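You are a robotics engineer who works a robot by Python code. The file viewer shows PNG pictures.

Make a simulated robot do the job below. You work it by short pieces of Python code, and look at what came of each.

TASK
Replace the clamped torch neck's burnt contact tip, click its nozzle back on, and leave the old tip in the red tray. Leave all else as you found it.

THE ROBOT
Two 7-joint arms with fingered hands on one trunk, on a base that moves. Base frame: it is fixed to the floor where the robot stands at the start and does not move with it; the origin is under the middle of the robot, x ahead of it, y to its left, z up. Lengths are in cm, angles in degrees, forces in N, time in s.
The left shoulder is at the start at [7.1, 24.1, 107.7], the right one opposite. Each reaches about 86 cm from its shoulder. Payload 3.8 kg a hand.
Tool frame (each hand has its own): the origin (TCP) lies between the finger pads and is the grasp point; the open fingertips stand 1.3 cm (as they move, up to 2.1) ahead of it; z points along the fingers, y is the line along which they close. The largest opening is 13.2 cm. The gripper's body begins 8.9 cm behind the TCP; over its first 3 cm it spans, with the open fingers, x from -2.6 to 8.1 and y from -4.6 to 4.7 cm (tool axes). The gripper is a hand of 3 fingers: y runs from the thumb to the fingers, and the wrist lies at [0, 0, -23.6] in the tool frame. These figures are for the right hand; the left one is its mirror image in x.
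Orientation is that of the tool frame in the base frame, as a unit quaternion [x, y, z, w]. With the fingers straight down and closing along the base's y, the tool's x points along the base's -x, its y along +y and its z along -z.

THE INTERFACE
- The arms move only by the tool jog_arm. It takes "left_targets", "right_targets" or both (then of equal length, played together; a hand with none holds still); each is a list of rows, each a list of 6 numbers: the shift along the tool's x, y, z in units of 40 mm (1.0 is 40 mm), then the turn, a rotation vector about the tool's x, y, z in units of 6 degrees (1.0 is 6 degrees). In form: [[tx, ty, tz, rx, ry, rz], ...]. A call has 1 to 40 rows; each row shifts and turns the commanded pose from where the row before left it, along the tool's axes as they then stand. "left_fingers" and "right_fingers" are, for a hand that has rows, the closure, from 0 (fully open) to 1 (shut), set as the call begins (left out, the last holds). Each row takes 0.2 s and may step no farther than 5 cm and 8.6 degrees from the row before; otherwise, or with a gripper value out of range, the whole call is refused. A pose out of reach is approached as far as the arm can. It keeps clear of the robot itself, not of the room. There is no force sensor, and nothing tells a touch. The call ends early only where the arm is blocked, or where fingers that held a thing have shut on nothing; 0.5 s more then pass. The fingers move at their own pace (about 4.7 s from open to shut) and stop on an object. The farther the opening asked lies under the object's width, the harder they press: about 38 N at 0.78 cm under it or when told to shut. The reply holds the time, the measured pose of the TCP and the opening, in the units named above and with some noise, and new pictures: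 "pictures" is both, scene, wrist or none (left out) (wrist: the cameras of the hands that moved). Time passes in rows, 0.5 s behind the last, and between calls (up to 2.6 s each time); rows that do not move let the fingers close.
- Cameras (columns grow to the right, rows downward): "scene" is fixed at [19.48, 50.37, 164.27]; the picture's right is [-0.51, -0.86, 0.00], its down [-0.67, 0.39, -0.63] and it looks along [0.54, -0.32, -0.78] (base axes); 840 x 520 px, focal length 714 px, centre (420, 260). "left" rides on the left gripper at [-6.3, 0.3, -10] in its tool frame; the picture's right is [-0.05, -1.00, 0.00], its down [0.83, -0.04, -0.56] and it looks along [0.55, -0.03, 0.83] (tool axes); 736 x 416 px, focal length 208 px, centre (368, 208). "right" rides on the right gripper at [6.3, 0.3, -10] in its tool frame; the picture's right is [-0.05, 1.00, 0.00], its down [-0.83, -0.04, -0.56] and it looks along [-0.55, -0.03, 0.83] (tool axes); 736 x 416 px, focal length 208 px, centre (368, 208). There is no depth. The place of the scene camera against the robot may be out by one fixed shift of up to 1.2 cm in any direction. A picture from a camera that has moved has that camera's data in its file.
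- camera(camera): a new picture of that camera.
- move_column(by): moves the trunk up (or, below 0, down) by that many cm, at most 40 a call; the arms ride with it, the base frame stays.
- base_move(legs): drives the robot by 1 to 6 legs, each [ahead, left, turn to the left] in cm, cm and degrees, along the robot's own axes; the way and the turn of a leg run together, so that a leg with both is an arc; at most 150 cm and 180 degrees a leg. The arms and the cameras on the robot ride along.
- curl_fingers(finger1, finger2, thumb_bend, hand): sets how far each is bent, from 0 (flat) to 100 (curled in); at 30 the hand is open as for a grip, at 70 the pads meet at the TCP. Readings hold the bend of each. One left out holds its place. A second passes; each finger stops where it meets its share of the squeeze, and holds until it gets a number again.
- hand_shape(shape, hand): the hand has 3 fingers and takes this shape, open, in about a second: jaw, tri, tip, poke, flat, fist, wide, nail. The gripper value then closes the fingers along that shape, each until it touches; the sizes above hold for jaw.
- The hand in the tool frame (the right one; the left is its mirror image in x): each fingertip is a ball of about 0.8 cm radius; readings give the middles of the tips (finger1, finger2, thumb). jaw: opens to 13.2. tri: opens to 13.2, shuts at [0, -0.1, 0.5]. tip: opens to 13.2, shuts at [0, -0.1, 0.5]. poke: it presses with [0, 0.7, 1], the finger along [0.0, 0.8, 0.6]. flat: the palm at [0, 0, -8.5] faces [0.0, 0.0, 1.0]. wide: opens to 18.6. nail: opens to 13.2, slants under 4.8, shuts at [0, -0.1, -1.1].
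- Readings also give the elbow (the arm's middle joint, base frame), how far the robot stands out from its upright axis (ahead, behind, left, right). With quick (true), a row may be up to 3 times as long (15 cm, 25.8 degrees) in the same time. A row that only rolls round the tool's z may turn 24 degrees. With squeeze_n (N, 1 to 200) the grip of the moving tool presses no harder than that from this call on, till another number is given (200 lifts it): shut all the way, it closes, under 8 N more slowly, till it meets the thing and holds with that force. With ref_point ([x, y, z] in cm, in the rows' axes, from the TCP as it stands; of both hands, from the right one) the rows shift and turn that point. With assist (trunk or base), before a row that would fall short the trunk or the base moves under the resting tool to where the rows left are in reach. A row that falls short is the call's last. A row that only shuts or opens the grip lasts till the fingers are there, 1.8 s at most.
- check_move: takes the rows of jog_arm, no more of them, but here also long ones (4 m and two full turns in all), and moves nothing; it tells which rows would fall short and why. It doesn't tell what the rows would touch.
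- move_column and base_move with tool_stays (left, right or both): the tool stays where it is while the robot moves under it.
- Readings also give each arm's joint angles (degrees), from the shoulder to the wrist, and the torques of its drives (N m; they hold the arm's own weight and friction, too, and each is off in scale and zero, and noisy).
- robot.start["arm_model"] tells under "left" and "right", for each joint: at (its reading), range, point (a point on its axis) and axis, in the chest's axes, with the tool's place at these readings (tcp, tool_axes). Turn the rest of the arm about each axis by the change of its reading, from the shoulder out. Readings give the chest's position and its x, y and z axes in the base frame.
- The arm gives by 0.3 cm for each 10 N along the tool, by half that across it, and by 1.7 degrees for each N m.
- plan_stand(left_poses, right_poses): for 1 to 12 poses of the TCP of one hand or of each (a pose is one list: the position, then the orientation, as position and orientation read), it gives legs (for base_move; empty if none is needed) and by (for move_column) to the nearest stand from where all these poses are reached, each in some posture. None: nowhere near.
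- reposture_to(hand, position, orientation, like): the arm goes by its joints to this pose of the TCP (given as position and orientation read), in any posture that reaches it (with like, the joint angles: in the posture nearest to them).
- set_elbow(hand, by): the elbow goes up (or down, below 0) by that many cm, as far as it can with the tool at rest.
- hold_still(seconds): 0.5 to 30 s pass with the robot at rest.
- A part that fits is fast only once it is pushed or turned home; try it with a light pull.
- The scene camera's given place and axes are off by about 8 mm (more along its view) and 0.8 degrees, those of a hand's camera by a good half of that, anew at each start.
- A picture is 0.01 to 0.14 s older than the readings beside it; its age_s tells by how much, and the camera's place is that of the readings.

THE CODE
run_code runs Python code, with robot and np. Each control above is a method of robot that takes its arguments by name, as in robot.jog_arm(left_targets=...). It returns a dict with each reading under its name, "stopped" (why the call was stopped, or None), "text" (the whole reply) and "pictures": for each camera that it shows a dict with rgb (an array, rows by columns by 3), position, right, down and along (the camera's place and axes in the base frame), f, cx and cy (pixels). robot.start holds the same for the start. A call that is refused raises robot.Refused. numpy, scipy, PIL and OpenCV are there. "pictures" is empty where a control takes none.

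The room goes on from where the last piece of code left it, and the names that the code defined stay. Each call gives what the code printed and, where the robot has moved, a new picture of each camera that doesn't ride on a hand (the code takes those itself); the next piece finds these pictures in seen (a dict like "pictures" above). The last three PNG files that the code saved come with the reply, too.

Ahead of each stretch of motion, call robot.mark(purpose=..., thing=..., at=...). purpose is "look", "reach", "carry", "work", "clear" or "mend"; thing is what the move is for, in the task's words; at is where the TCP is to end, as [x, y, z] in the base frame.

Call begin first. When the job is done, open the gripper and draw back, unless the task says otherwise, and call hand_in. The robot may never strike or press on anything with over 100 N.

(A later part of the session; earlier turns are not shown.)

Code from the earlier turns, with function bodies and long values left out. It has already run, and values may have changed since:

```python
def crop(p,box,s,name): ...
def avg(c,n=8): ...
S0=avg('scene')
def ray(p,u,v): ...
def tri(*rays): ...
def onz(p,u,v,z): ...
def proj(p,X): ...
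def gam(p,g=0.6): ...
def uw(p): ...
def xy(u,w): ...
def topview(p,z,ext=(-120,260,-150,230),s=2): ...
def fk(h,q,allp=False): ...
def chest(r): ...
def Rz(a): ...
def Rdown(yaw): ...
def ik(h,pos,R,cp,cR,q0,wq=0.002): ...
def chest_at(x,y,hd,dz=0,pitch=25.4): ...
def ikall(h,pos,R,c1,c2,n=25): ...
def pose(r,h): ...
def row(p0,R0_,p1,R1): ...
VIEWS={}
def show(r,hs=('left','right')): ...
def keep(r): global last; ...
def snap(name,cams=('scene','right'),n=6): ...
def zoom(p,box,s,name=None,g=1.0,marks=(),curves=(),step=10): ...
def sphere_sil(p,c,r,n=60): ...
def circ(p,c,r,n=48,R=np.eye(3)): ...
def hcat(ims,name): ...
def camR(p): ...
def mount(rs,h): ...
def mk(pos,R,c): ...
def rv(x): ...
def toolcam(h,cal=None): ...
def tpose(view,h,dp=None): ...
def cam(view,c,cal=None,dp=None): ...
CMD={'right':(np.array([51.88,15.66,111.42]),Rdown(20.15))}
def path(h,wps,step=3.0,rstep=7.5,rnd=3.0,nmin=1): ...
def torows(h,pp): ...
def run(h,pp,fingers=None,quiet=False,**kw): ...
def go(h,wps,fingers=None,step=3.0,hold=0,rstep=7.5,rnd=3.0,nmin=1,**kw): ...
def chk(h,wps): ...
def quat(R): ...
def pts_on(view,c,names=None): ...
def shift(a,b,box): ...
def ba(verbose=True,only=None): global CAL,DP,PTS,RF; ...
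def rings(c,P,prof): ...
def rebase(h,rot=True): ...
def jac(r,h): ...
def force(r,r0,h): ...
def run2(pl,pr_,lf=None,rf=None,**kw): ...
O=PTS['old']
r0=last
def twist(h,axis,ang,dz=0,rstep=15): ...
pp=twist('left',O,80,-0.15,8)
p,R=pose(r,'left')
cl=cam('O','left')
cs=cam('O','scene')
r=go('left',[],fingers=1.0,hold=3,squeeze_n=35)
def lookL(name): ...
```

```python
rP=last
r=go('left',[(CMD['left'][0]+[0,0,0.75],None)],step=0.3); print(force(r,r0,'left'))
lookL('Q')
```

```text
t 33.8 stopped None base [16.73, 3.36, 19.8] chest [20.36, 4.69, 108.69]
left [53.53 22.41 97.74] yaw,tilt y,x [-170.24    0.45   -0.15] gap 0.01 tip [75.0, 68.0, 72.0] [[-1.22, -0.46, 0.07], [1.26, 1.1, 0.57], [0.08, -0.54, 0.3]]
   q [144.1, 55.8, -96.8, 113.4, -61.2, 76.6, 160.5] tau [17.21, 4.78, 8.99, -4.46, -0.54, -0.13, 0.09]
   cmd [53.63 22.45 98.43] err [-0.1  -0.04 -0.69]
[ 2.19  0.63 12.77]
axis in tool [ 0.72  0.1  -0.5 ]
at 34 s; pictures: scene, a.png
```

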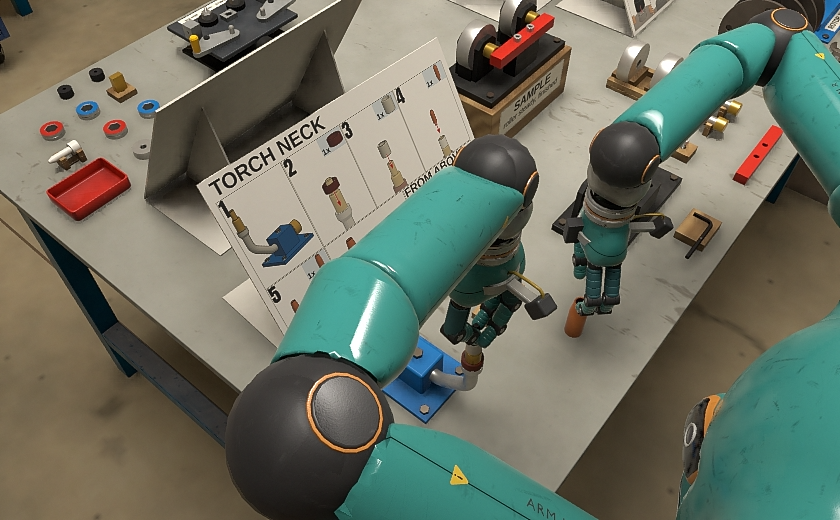

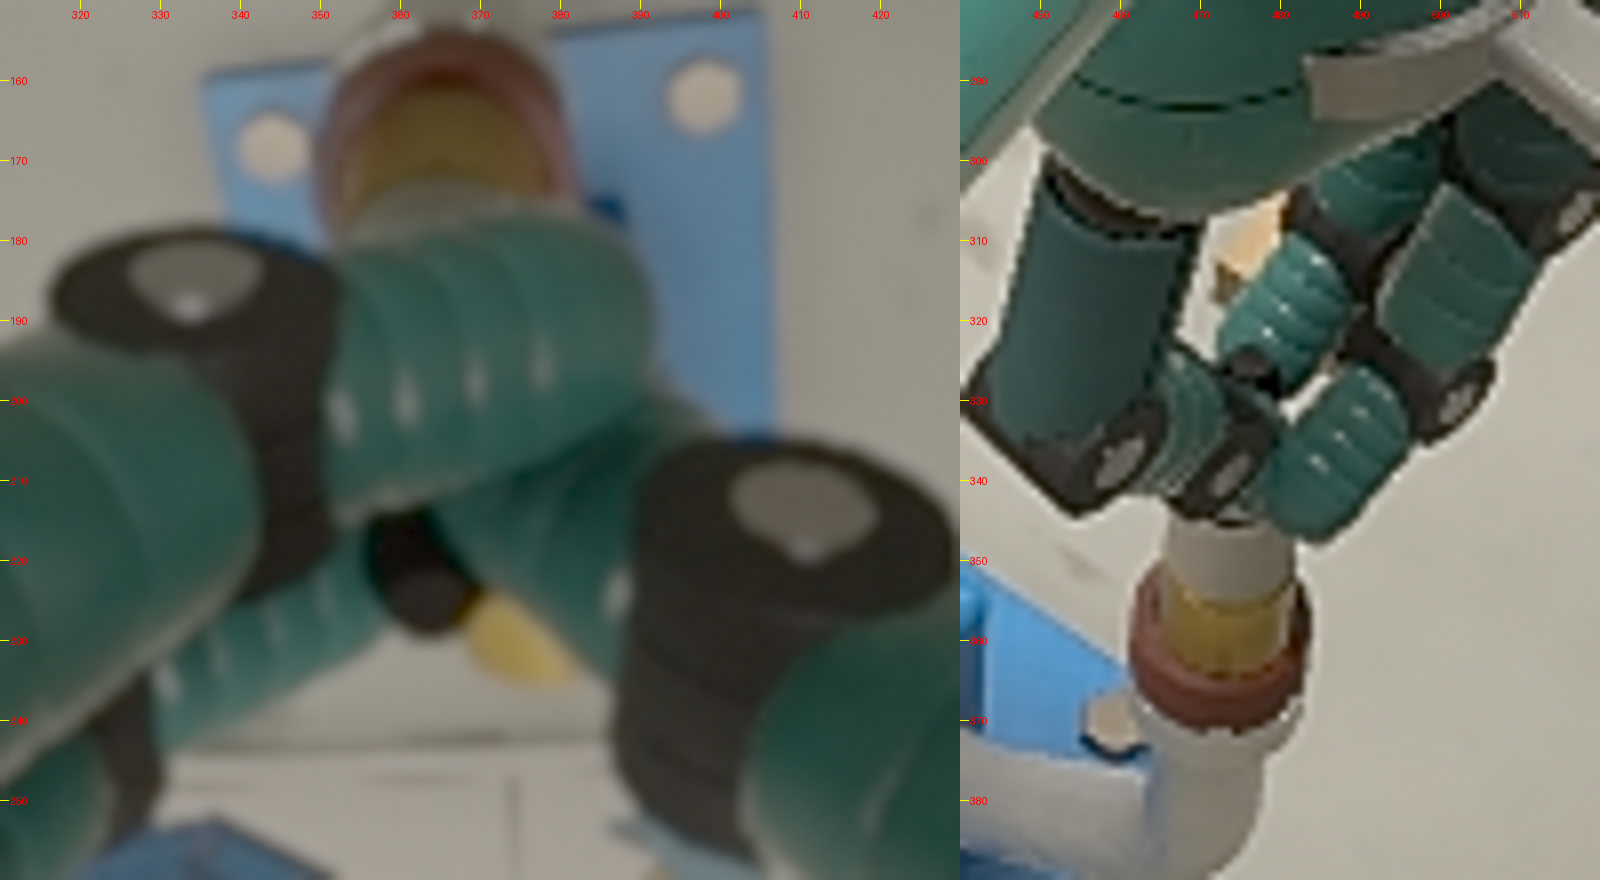

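```python
def roll(h,ang,ref,dz=0,rstep=20,fingers=None,pre=0,check=False,**kw):
    """turn by ang (deg, + = anticlockwise from above) about the tool-z line through ref; dz up along that line"""
    n=2
    while True:
        wv=np.minimum(1,np.minimum(np.arange(1,n+1),np.arange(n,0,-1))/3.0)
        if abs(ang)*wv.max()/wv.sum()<=rstep: break
        n+=1
    wv=wv/wv.sum(); rows=[[0.]*6]*pre+[[0,0,float(-dz*w/4),0,0,float(-ang*w/6)] for w in wv]
    a={h+'_targets':rows,'ref_point':[float(x) for x in ref]}
    if check: print(robot.check_move(**a)['text']); return
    if fingers is not None: a[h+'_fingers']=fingers
    r=keep(robot.jog_arm(**a,**kw))
    p,R=CMD[h]; R1=R@Rz(-ang); CMD[h]=(p+R@ref-R1@ref-R[:,2]*dz,R1)
    show(r,[h]); print('   cmd',CMD[h][0],'err',pose(r,h)[0]-CMD[h][0]); return r
REF=np.array([0.62,0.05,0])
Rc=Rdown(190.2); tgt=np.r_[O[:2],97.65]-Rc@REF
r=go('left',[(tgt,Rc)],fingers=0.8,step=0.5,hold=1)
roll('left',-335,REF,dz=-0.45,check=True)
lookL('R')
```

```text
t 35.0 stopped None base [16.73, 3.36, 19.8] chest [20.31, 4.67, 108.7]
left [53.64 22.42 97.71] yaw,tilt y,x [-169.67    0.21   -0.25] gap 2.64 tip [63.0, 62.0, 62.0] [[-1.25, 1.92, 0.55], [1.31, 2.16, 0.63], [-0.03, -2.31, 0.4]]
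   q [143.9, 55.6, -96.9, 113.4, -61.7, 76.1, 161.2] tau [12.13, 1.71, 5.18, -2.01, -0.01, 0.04, 0.03]
   cmd [53.64 22.37 97.65] err [0.   0.05 0.06]
every row is in reach
left fingertips at the last pose, as now bent (base frame): [[53.7, 19.8, 96.6], [55.9, 21.0, 96.5], [52.3, 24.0, 96.7]]
axis in tool [ 0.61  0.1  -0.52]
at 35 s; pictures: scene, a.png
```

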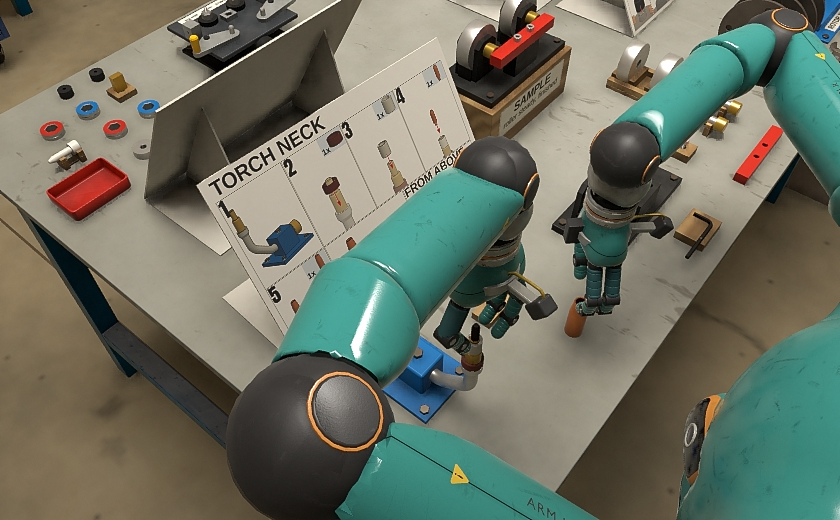

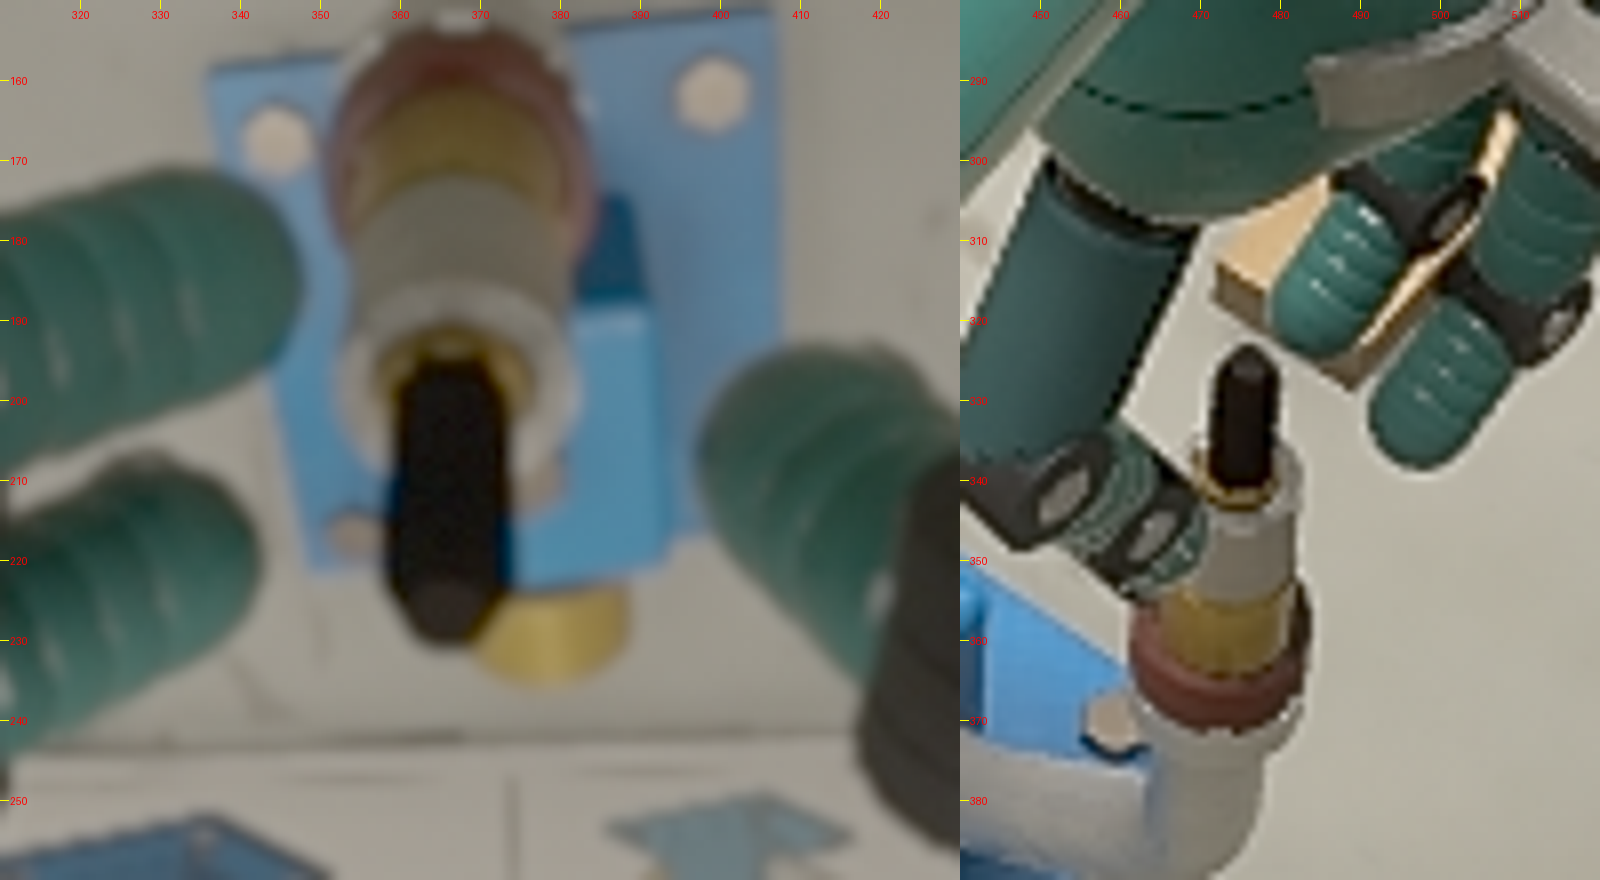

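```python
def tiptop(k,box=(470,319,482,330)):
    g=VIEWS[k]['scene']['rgb'][box[1]:box[3],box[0]:box[2]].mean(2); return g
for k in 'HLR': print(k); print(tiptop(k)[2:8].round().astype(int))
print(shift(VIEWS['H']['scene'],VIEWS['R']['scene'],(470,321,482,334)),shift(VIEWS['H']['scene'],VIEWS['L']['scene'],(470,321,482,334)))
hcat([zoom(VIEWS[k]['scene'],(462,316,488,350),20,g=.7) for k in 'HLR'],'a.png')
```

```text
H
[[149 149 144 133 124 126 101  73  55  56  58  61]
 [151 151 144 136 131 141 127 135  99  51  53  61]
 [151 151 148 163  88  33  34  75 110 106  65  52]
 [154 157 170  89  37  44  44  38  71 126 121  99]
 [158 165  88  25  48  49  51  44  41  67 122 135]
 [164 168  23   9  51  55  54  57  29  21 147 132]]
L
[[148 147 142 133 125 128 100  74  54  56  57  60]
 [149 148 141 136 133 146 133 139  99  50  52  60]
 [149 149 145 165  87  20  15  70 113 106  65  52]
 [152 156 169  88  10   5   7   6  66 129 122 100]
 [157 164  88  10   8  16  15   9   6  71 123 134]
 [163 166  24   0  15  18  18  19   2  21 151 132]]
R
[[148 149 145 137 130 135 110  66  55  48  41  43]
 [151 150 144 141 139 153 143 150 111  53  29  31]
 [152 152 149 167  89  21  19  76 135 128  61  22]
 [155 159 171  88  18  15  18  14  77 154 149 114]
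 [158 167  89  12  24  24  26  18  17  84 145 148]
 [164 170  25   1  32  34  31  33   7  24 166 145]]
(array([-0.04,  0.02], dtype=float32), 0.985695378173339) (array([-0.  ,  0.01], dtype=float32), 0.9848316151812108)
at 35 s; pictures: a.png
```

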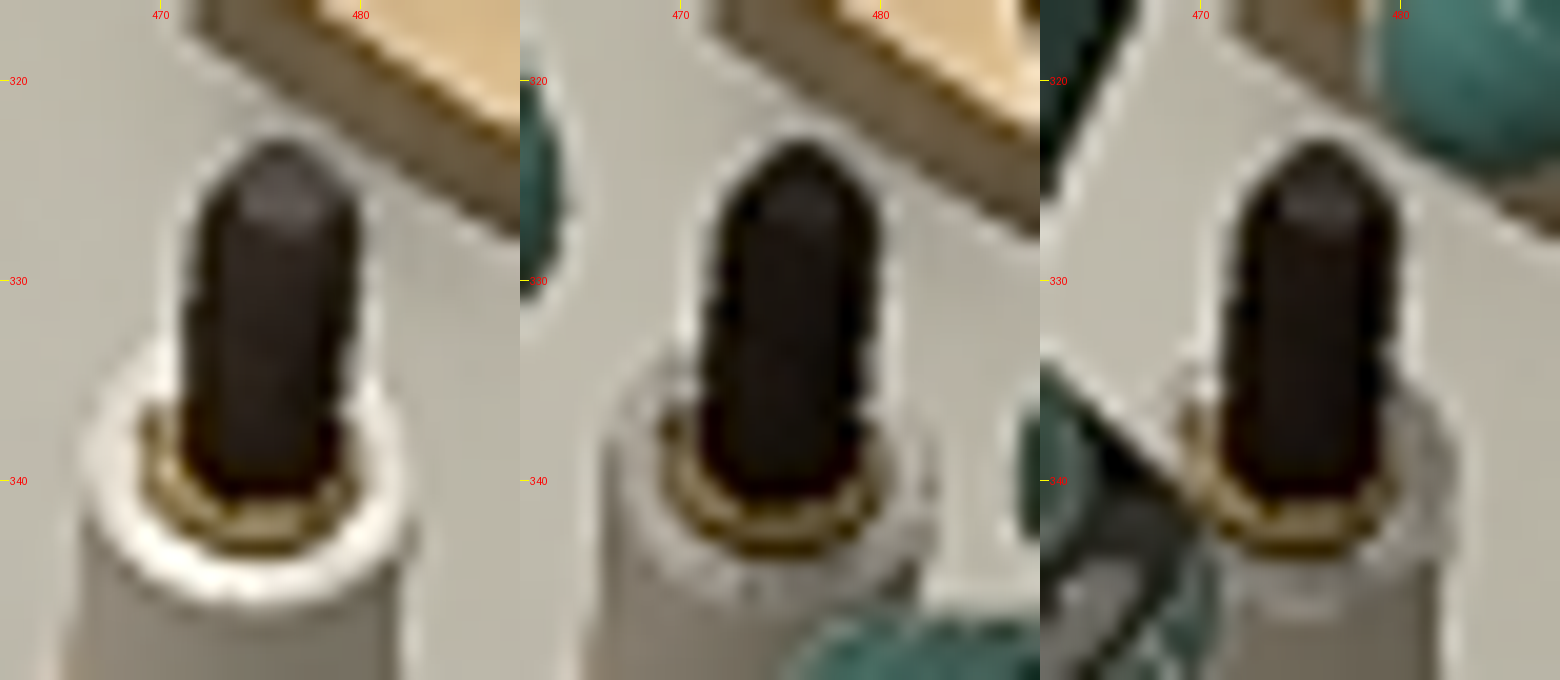

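```python
try:
    r=roll('left',-330,REF,dz=-0.5,rstep=22,squeeze_n=200)
except robot.Refused as e:
    print('refused',e)
    r=run('left',twist('left',O,-330,-0.5,22),quick=True,squeeze_n=200)
lookL('S')
```

```text
refused row 3 steps farther than a row can; nothing moved
t 38.7 stopped None base [16.73, 3.36, 19.8] chest [20.43, 4.68, 108.79]
left [53.76 22.05 97.19] yaw,tilt y,x [-139.76    0.     -0.  ] gap 2.57 tip [63.0, 62.0, 62.0] [[-1.21, 2.07, 0.47], [1.31, 2.16, 0.63], [-0.05, -2.22, 0.49]]
   q [116.2, 50.3, -62.2, 113.3, -76.6, 99.9, -159.0] tau [13.28, 2.72, 5.55, -0.99, -0.03, 0.05, -0.01]
   cmd [53.75 22.07 97.15] err [ 0.01 -0.02  0.04]
axis in tool [ 0.63  0.03 -1.04]
at 39 s; pictures: scene, a.png
```

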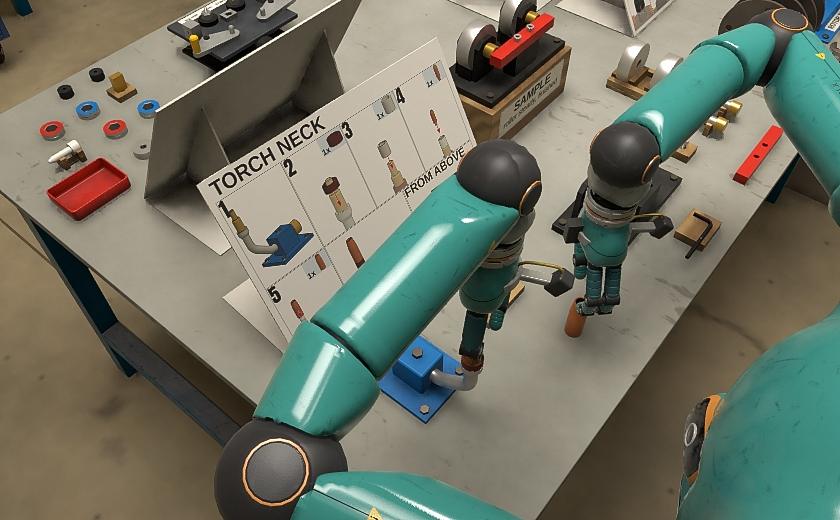

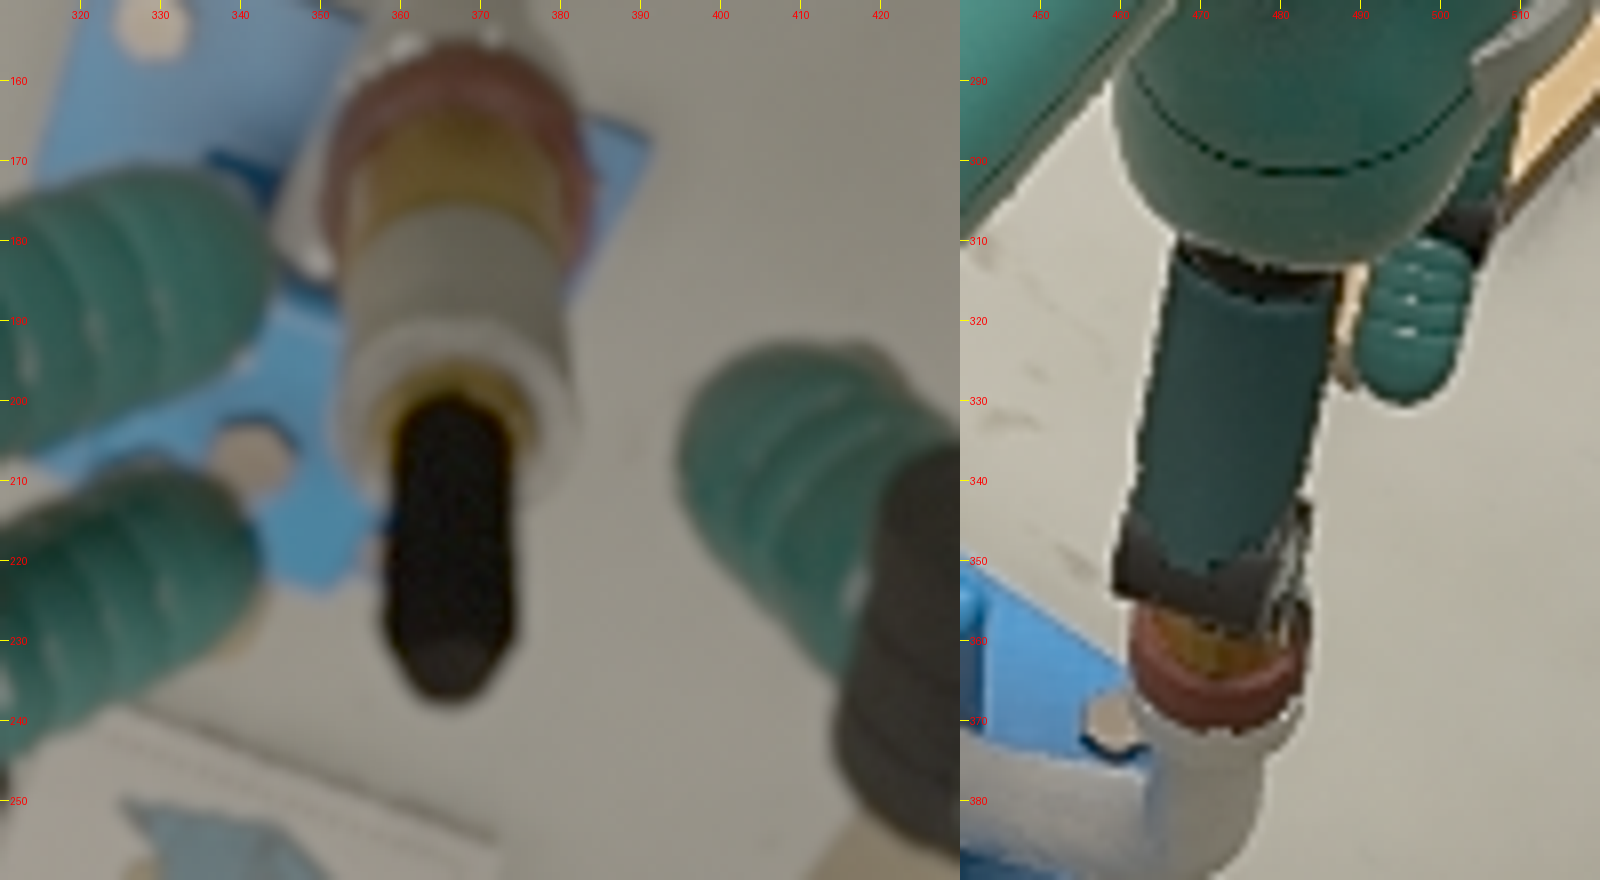

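```python
rS=last
r=keep(robot.curl_fingers(hand='left',finger2=74,thumb_bend=73)); show(r,['left']); print(force(r,rS,'left')); print(r['text'][:200])
lookL('T')
```

```text
t 40.0 stopped None base [16.72, 3.37, 19.8] chest [20.38, 4.71, 108.79]
left [53.51 22.13 97.16] yaw,tilt y,x [-139.51    0.15    0.07] gap 1.35 fingers [63.0, 68.0, 71.0] [[-1.21, 2.07, 0.47], [1.16, 1.05, 0.48], [-0.05, -0.5, 0.26]]
   q [116.2, 50.4, -62.3, 113.4, -76.4, 100.0, -158.8] tau [13.54, 2.92, 6.42, -1.38, -0.73, -1.02, 0.1]
[ 4.28 -3.08 -0.21]
time: 40.0
left_position: [53.51, 22.13, 97.16]
left_orientation: [0.938, 0.346, -0.001, -0.001]
left_finger_gap: 1.35
left_shape: fingers
left_bend: [63.0, 68.0, 71.0]
left_fingertips: [[-1.21, 2.07,
axis in tool [ 0.76  0.25 -1.07]
at 40 s; pictures: scene, a.png
```

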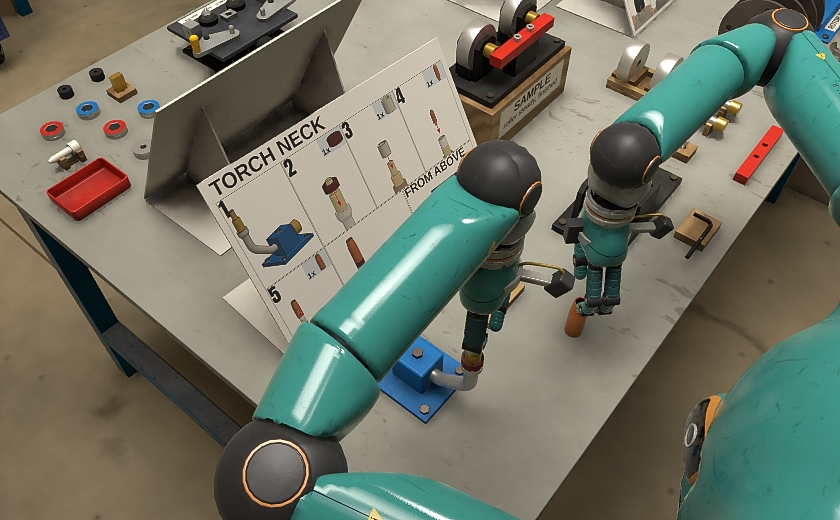

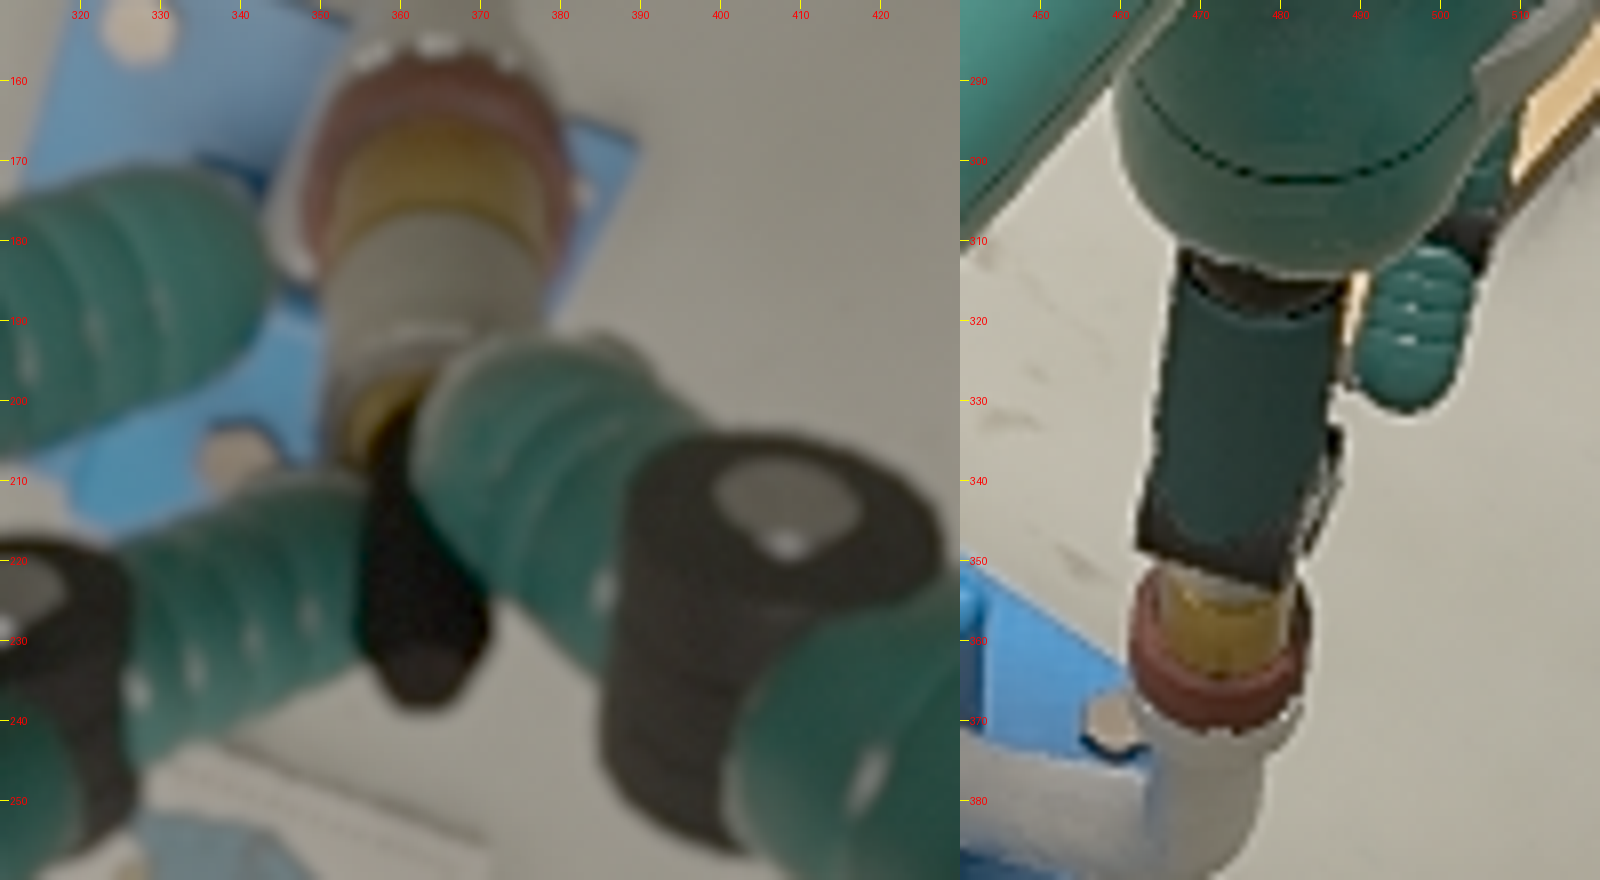

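```python
def twist2(h,axis,ref,ang,dz=0,rstep=15,nshift=2):
    """turn about the vertical through axis, bringing the tool point ref onto it in the first rows"""
    p0,R0_=CMD[h]; ax=np.r_[axis[:2],p0[2]]; ref0=R0_.T@(ax-p0); n=2
    while True:
        wv=np.minimum(1,np.minimum(np.arange(1,n+1),np.arange(n,0,-1))/2.0)
        if abs(ang)*wv.max()/wv.sum()<=rstep: break
        n+=1
    out=[]
    for i,s in enumerate(np.cumsum(wv)/wv.sum()):
        R=Rz(ang*s)@R0_; k=min(1,(i+1)/nshift)
        out.append((ax+[0,0,dz*s]-R@((1-k)*ref0+k*np.array(ref)),R))
    return out
REF=np.array([0.67,0.2,0])
r=run('left',twist2('left',O,REF,65,0.02,8.3)); print(force(r,rS,'left'))
lookL('U')
```

```text
t 42.2 stopped None base [16.71, 3.39, 19.8] chest [20.4, 4.79, 108.78]
left [54.61 22.15 97.16] yaw,tilt y,x [-74.79   0.09   0.07] gap 2.45 fingers [63.0, 72.0, 65.0] [[-1.21, 2.07, 0.47], [1.14, 0.49, 0.36], [0.03, -1.69, 0.41]]
   q [120.0, 51.0, -67.4, 111.5, -75.0, 96.4, -96.1] tau [13.18, 0.72, 6.21, 1.14, 2.03, -0.83, 0.16]
   cmd [54.24 21.73 97.17] err [ 0.37  0.42 -0.01]
[-6.77 -6.4   0.67]
axis in tool [ 0.37 -0.27 -1.07]
at 42 s; pictures: scene, a.png
```

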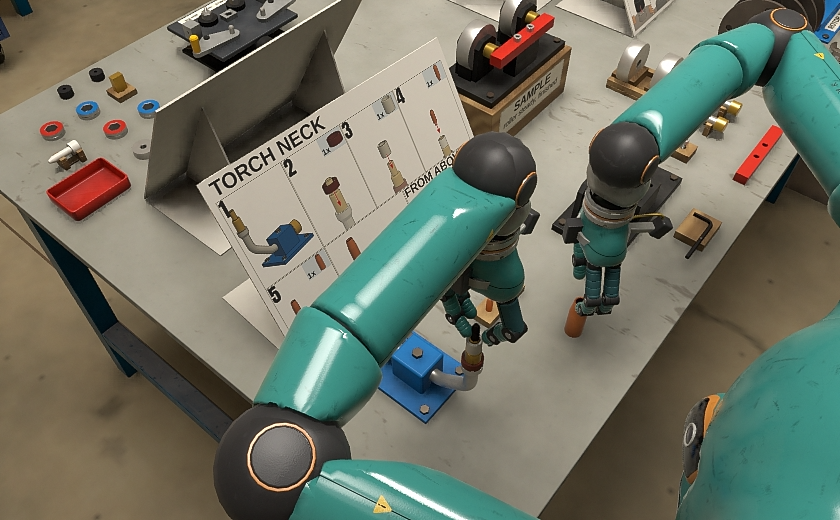

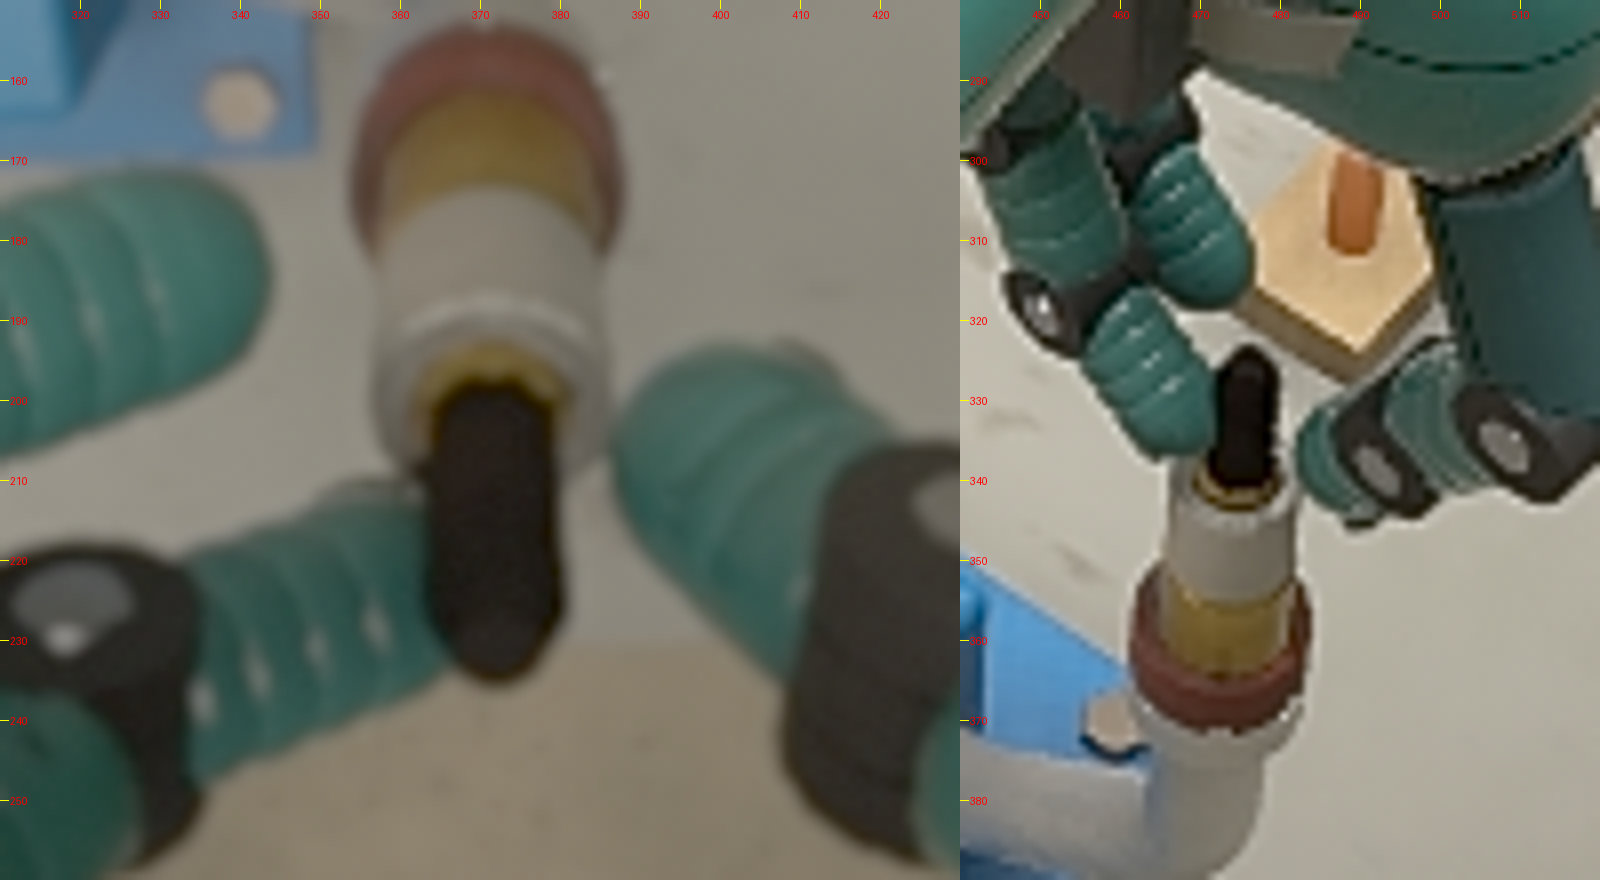

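```python
print(last['text'])
lookL('U2')
print(tiptop('U')[2:8].round().astype(int))
hcat([zoom(VIEWS[k]['scene'],(462,316,488,350),20,g=.7) for k in ['H','U','U2']],'b.png')
```

```text
time: 42.2
left_position: [54.61, 22.15, 97.16]
left_orientation: [0.607, 0.794, 0.0, -0.001]
left_finger_gap: 2.45
left_shape: fingers
left_bend: [63.0, 72.0, 65.0]
left_fingertips: [[-1.21, 2.07, 0.47], [1.14, 0.49, 0.36], [0.03, -1.69, 0.41]]
left_joint angles: [120.0, 51.0, -67.4, 111.5, -75.0, 96.4, -96.1]
left_joint torques: [13.18, 0.72, 6.21, 1.14, 2.03, -0.83, 0.16]
left_elbow: [40.88, 48.52, 116.88]
right_position: [57.22, 2.18, 87.89]
right_orientation: [-0.537, 0.843, 0.002, -0.002]
right_finger_gap: 4.06
right_shape: jaw
right_bend: [58.0, 58.0, 57.0]
right_fingertips: [[1.2, 2.83, 0.45], [-1.22, 2.82, 0.56], [-0.02, -2.88, 0.42]]
right_joint angles: [102.1, 69.8, -66.5, 132.6, 95.1, -89.3, -48.6]
right_joint torques: [11.46, 4.25, 4.63, -0.04, 0.1, -0.05, 0.09]
right_elbow: [62.8, -27.33, 111.82]
left joints allow a turn about the tool's z of: [80.0, -290.0]
trunk travel left (down, up): [-38.7, 9.4]
robot x, y, heading: [16.71, 3.39, 19.8]
stands out: [47.7, 28.0, 39.9, 51.0]
chest position: [20.4, 4.79, 108.78]
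chest axes: [[0.8482, 0.3106, -0.429], [-0.3442, 0.9389, -0.0007], [0.4025, 0.1482, 0.9033]]
axis in tool [ 0.37 -0.27 -1.07]
[[142 142 142 137 132 128 104  76  56  57  59  63]
 [146 145 141 142 138 153 138 143 101  54  54  62]
 [160 149 146 161  87  22  17  72 113 106  66  56]
 [103 164 167 100  13   3   3   6  66 129 120  98]
 [ 44 154 104  15   7  13  11   6   6  70 123 130]
 [ 41  46   9   0  13  16  15  16   2  21 150 130]]
at 42 s; pictures: a.png, b.png
```

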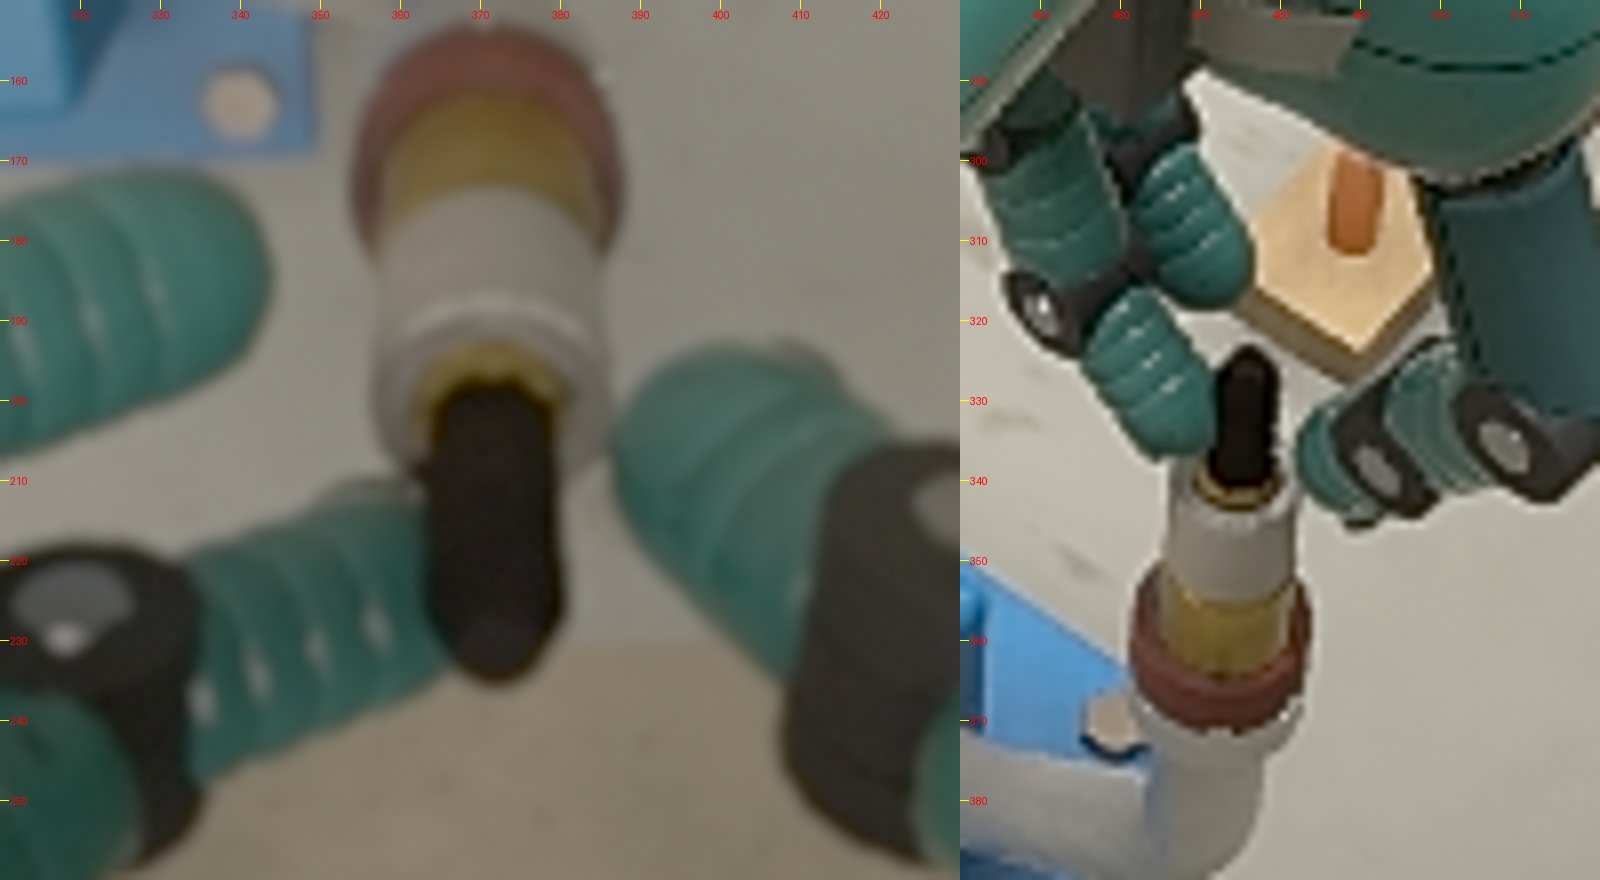

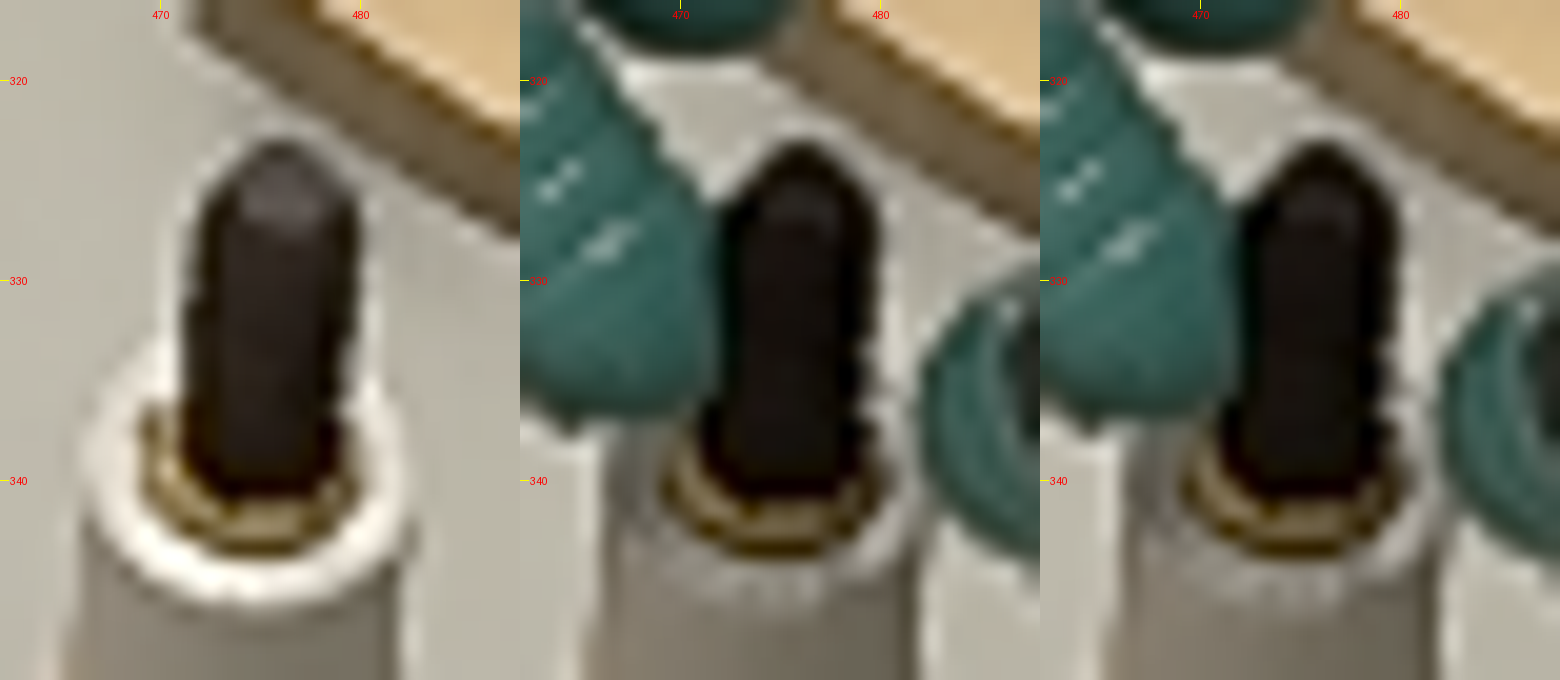

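```python
robot.mark(purpose='mend',thing='burnt contact tip',at=[float(x) for x in CMD['left'][0]])
r=go('left',[],fingers=1.0,hold=3); print(force(r,rS,'left'))
def pinch(r,h,i):
    t=np.array(r[h+'_fingertips']); d=t[i]-t[2]; print('pinch dist',np.linalg.norm(d[:2]).round(2),'mid',(t[i]+t[2])/2,'dz',d[2].round(2))
pinch(r,'left',1)
lookL('V')
```

```text
t 44.2 stopped None base [16.73, 3.36, 19.8] chest [20.38, 4.84, 108.76]
left [54.27 21.7  97.24] yaw,tilt y,x [-74.89   0.23  -0.11] gap 0.33 tip [75.0, 68.0, 69.0] [[-1.11, -0.17, 0.09], [1.19, 1.06, 0.49], [0.03, -0.81, 0.23]]
   q [120.1, 50.9, -67.4, 111.8, -74.7, 96.3, -95.7] tau [14.3, 3.13, 6.43, -1.36, 0.19, -0.27, 0.01]
   cmd [54.24 21.73 97.17] err [ 0.03 -0.03  0.07]
[-0.27 -1.38  2.81]
pinch dist 2.2 mid [0.61 0.12 0.36] dz 0.26
axis in tool [ 0.71  0.17 -0.99]
at 44 s; pictures: scene, a.png
```

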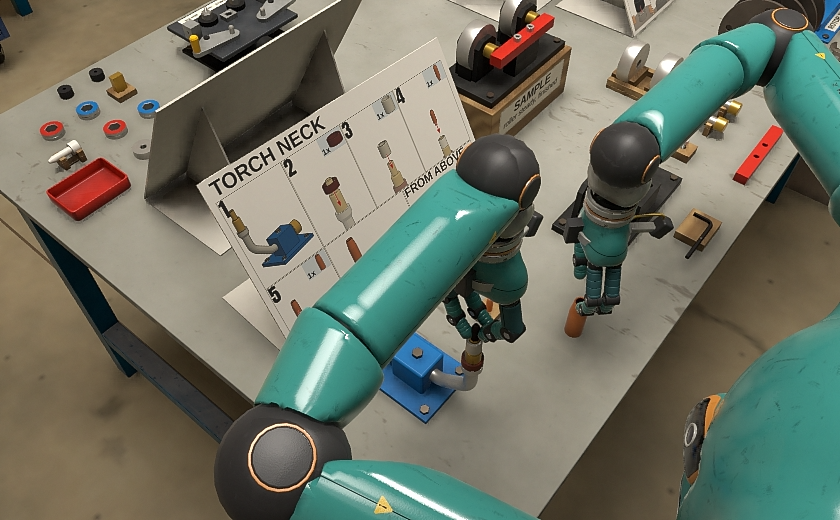

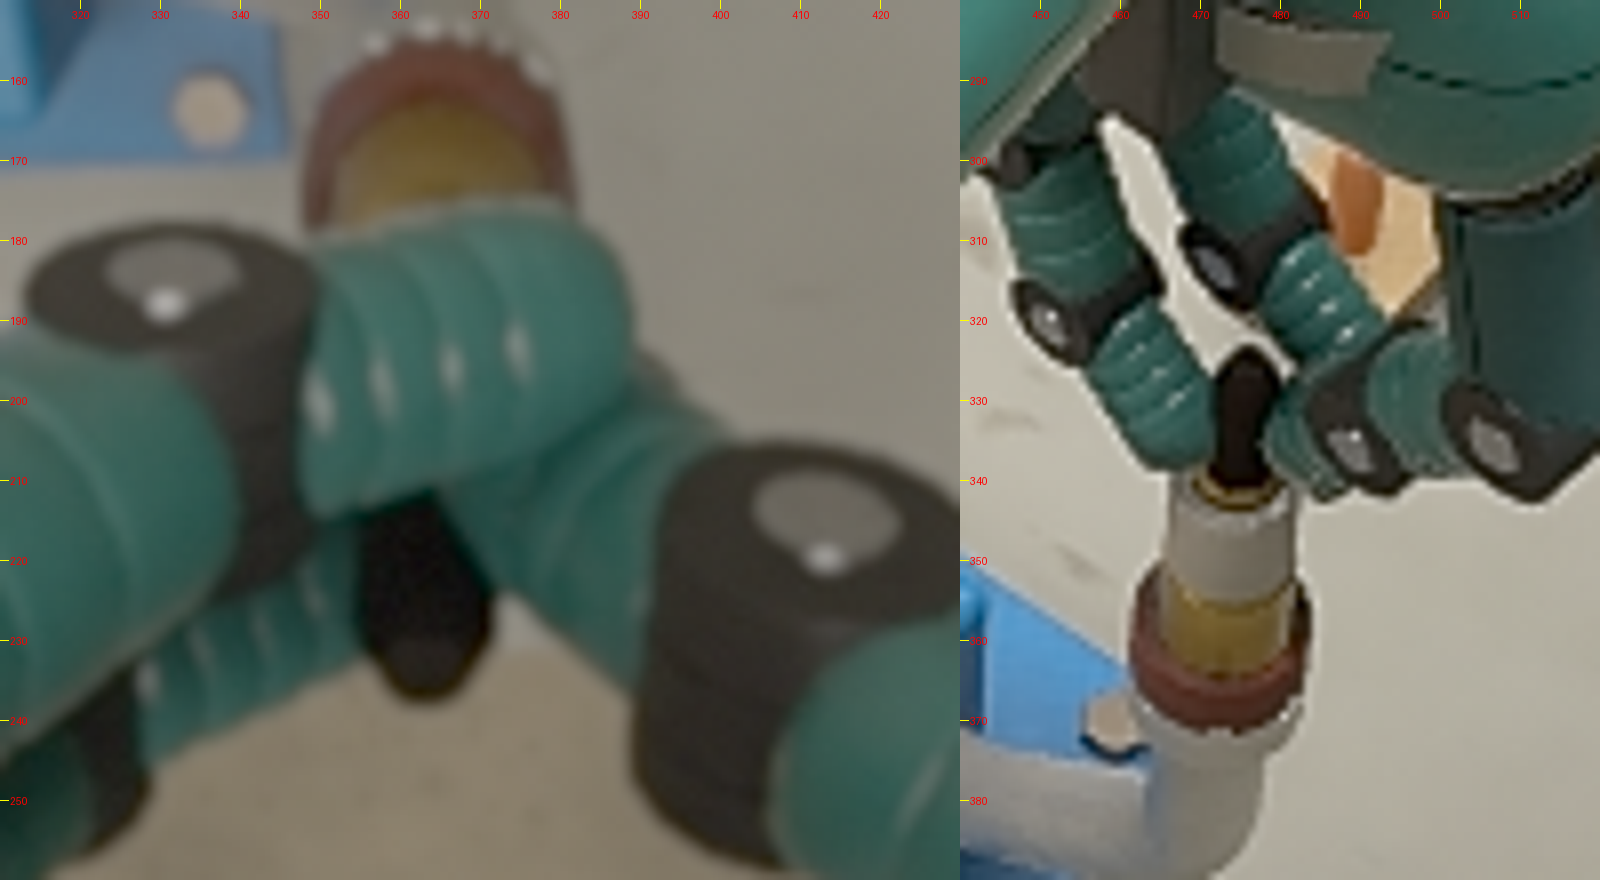

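```python
robot.mark(purpose='work',thing='burnt contact tip',at=[54.2,23.1,97.3])
r=run('left',twist2('left',O,REF,185,0.06,14),quick=True); print(force(r,r0,'left')); pinch(r,'left',1)
lookL('W')
print(tiptop('W')[2:8].round().astype(int))
hcat([zoom(VIEWS[k]['scene'],(462,316,488,350),20,g=.7) for k in ['H','M','W']],'b.png')
```

```text
t 47.8 stopped None base [16.72, 3.36, 19.8] chest [20.21, 4.65, 108.73]
left [53.35 23.4  97.24] yaw,tilt y,x [110.2    0.54  -0.18] gap 0.02 tip [77.0, 71.0, 93.0] [[-1.2, -0.95, -0.01], [1.21, 0.58, 0.59], [-0.04, 0.92, -0.35]]
   q [134.9, 56.9, -86.9, 113.5, -66.4, 83.1, 83.1] tau [13.81, 1.6, 7.37, -5.49, -2.69, -3.38, 0.27]
   cmd [54.21 23.13 97.23] err [-0.86  0.27  0.01]
[16.33 -7.49 -3.51]
pinch dist 1.3 mid [0.58 0.75 0.12] dz 0.94
axis in tool [ 1.22 -0.51 -1.  ]
[[ 34  24  77 127 104 103  91  69  59  58  62  68]
 [ 34  29  22  76 121 118  92 115  98  52  57  67]
 [ 30  32  20  14  57  15   8  48 115 116  65  53]
 [ 32  25  21  16  14  15  14   9  59 138 135 107]
 [ 25  22  19  17  14  16  16  15  10  78 140 119]
 [ 22  20  18  13  13   9  26  23   1  23 160  80]]
at 48 s; pictures: scene, a.png, b.png
```

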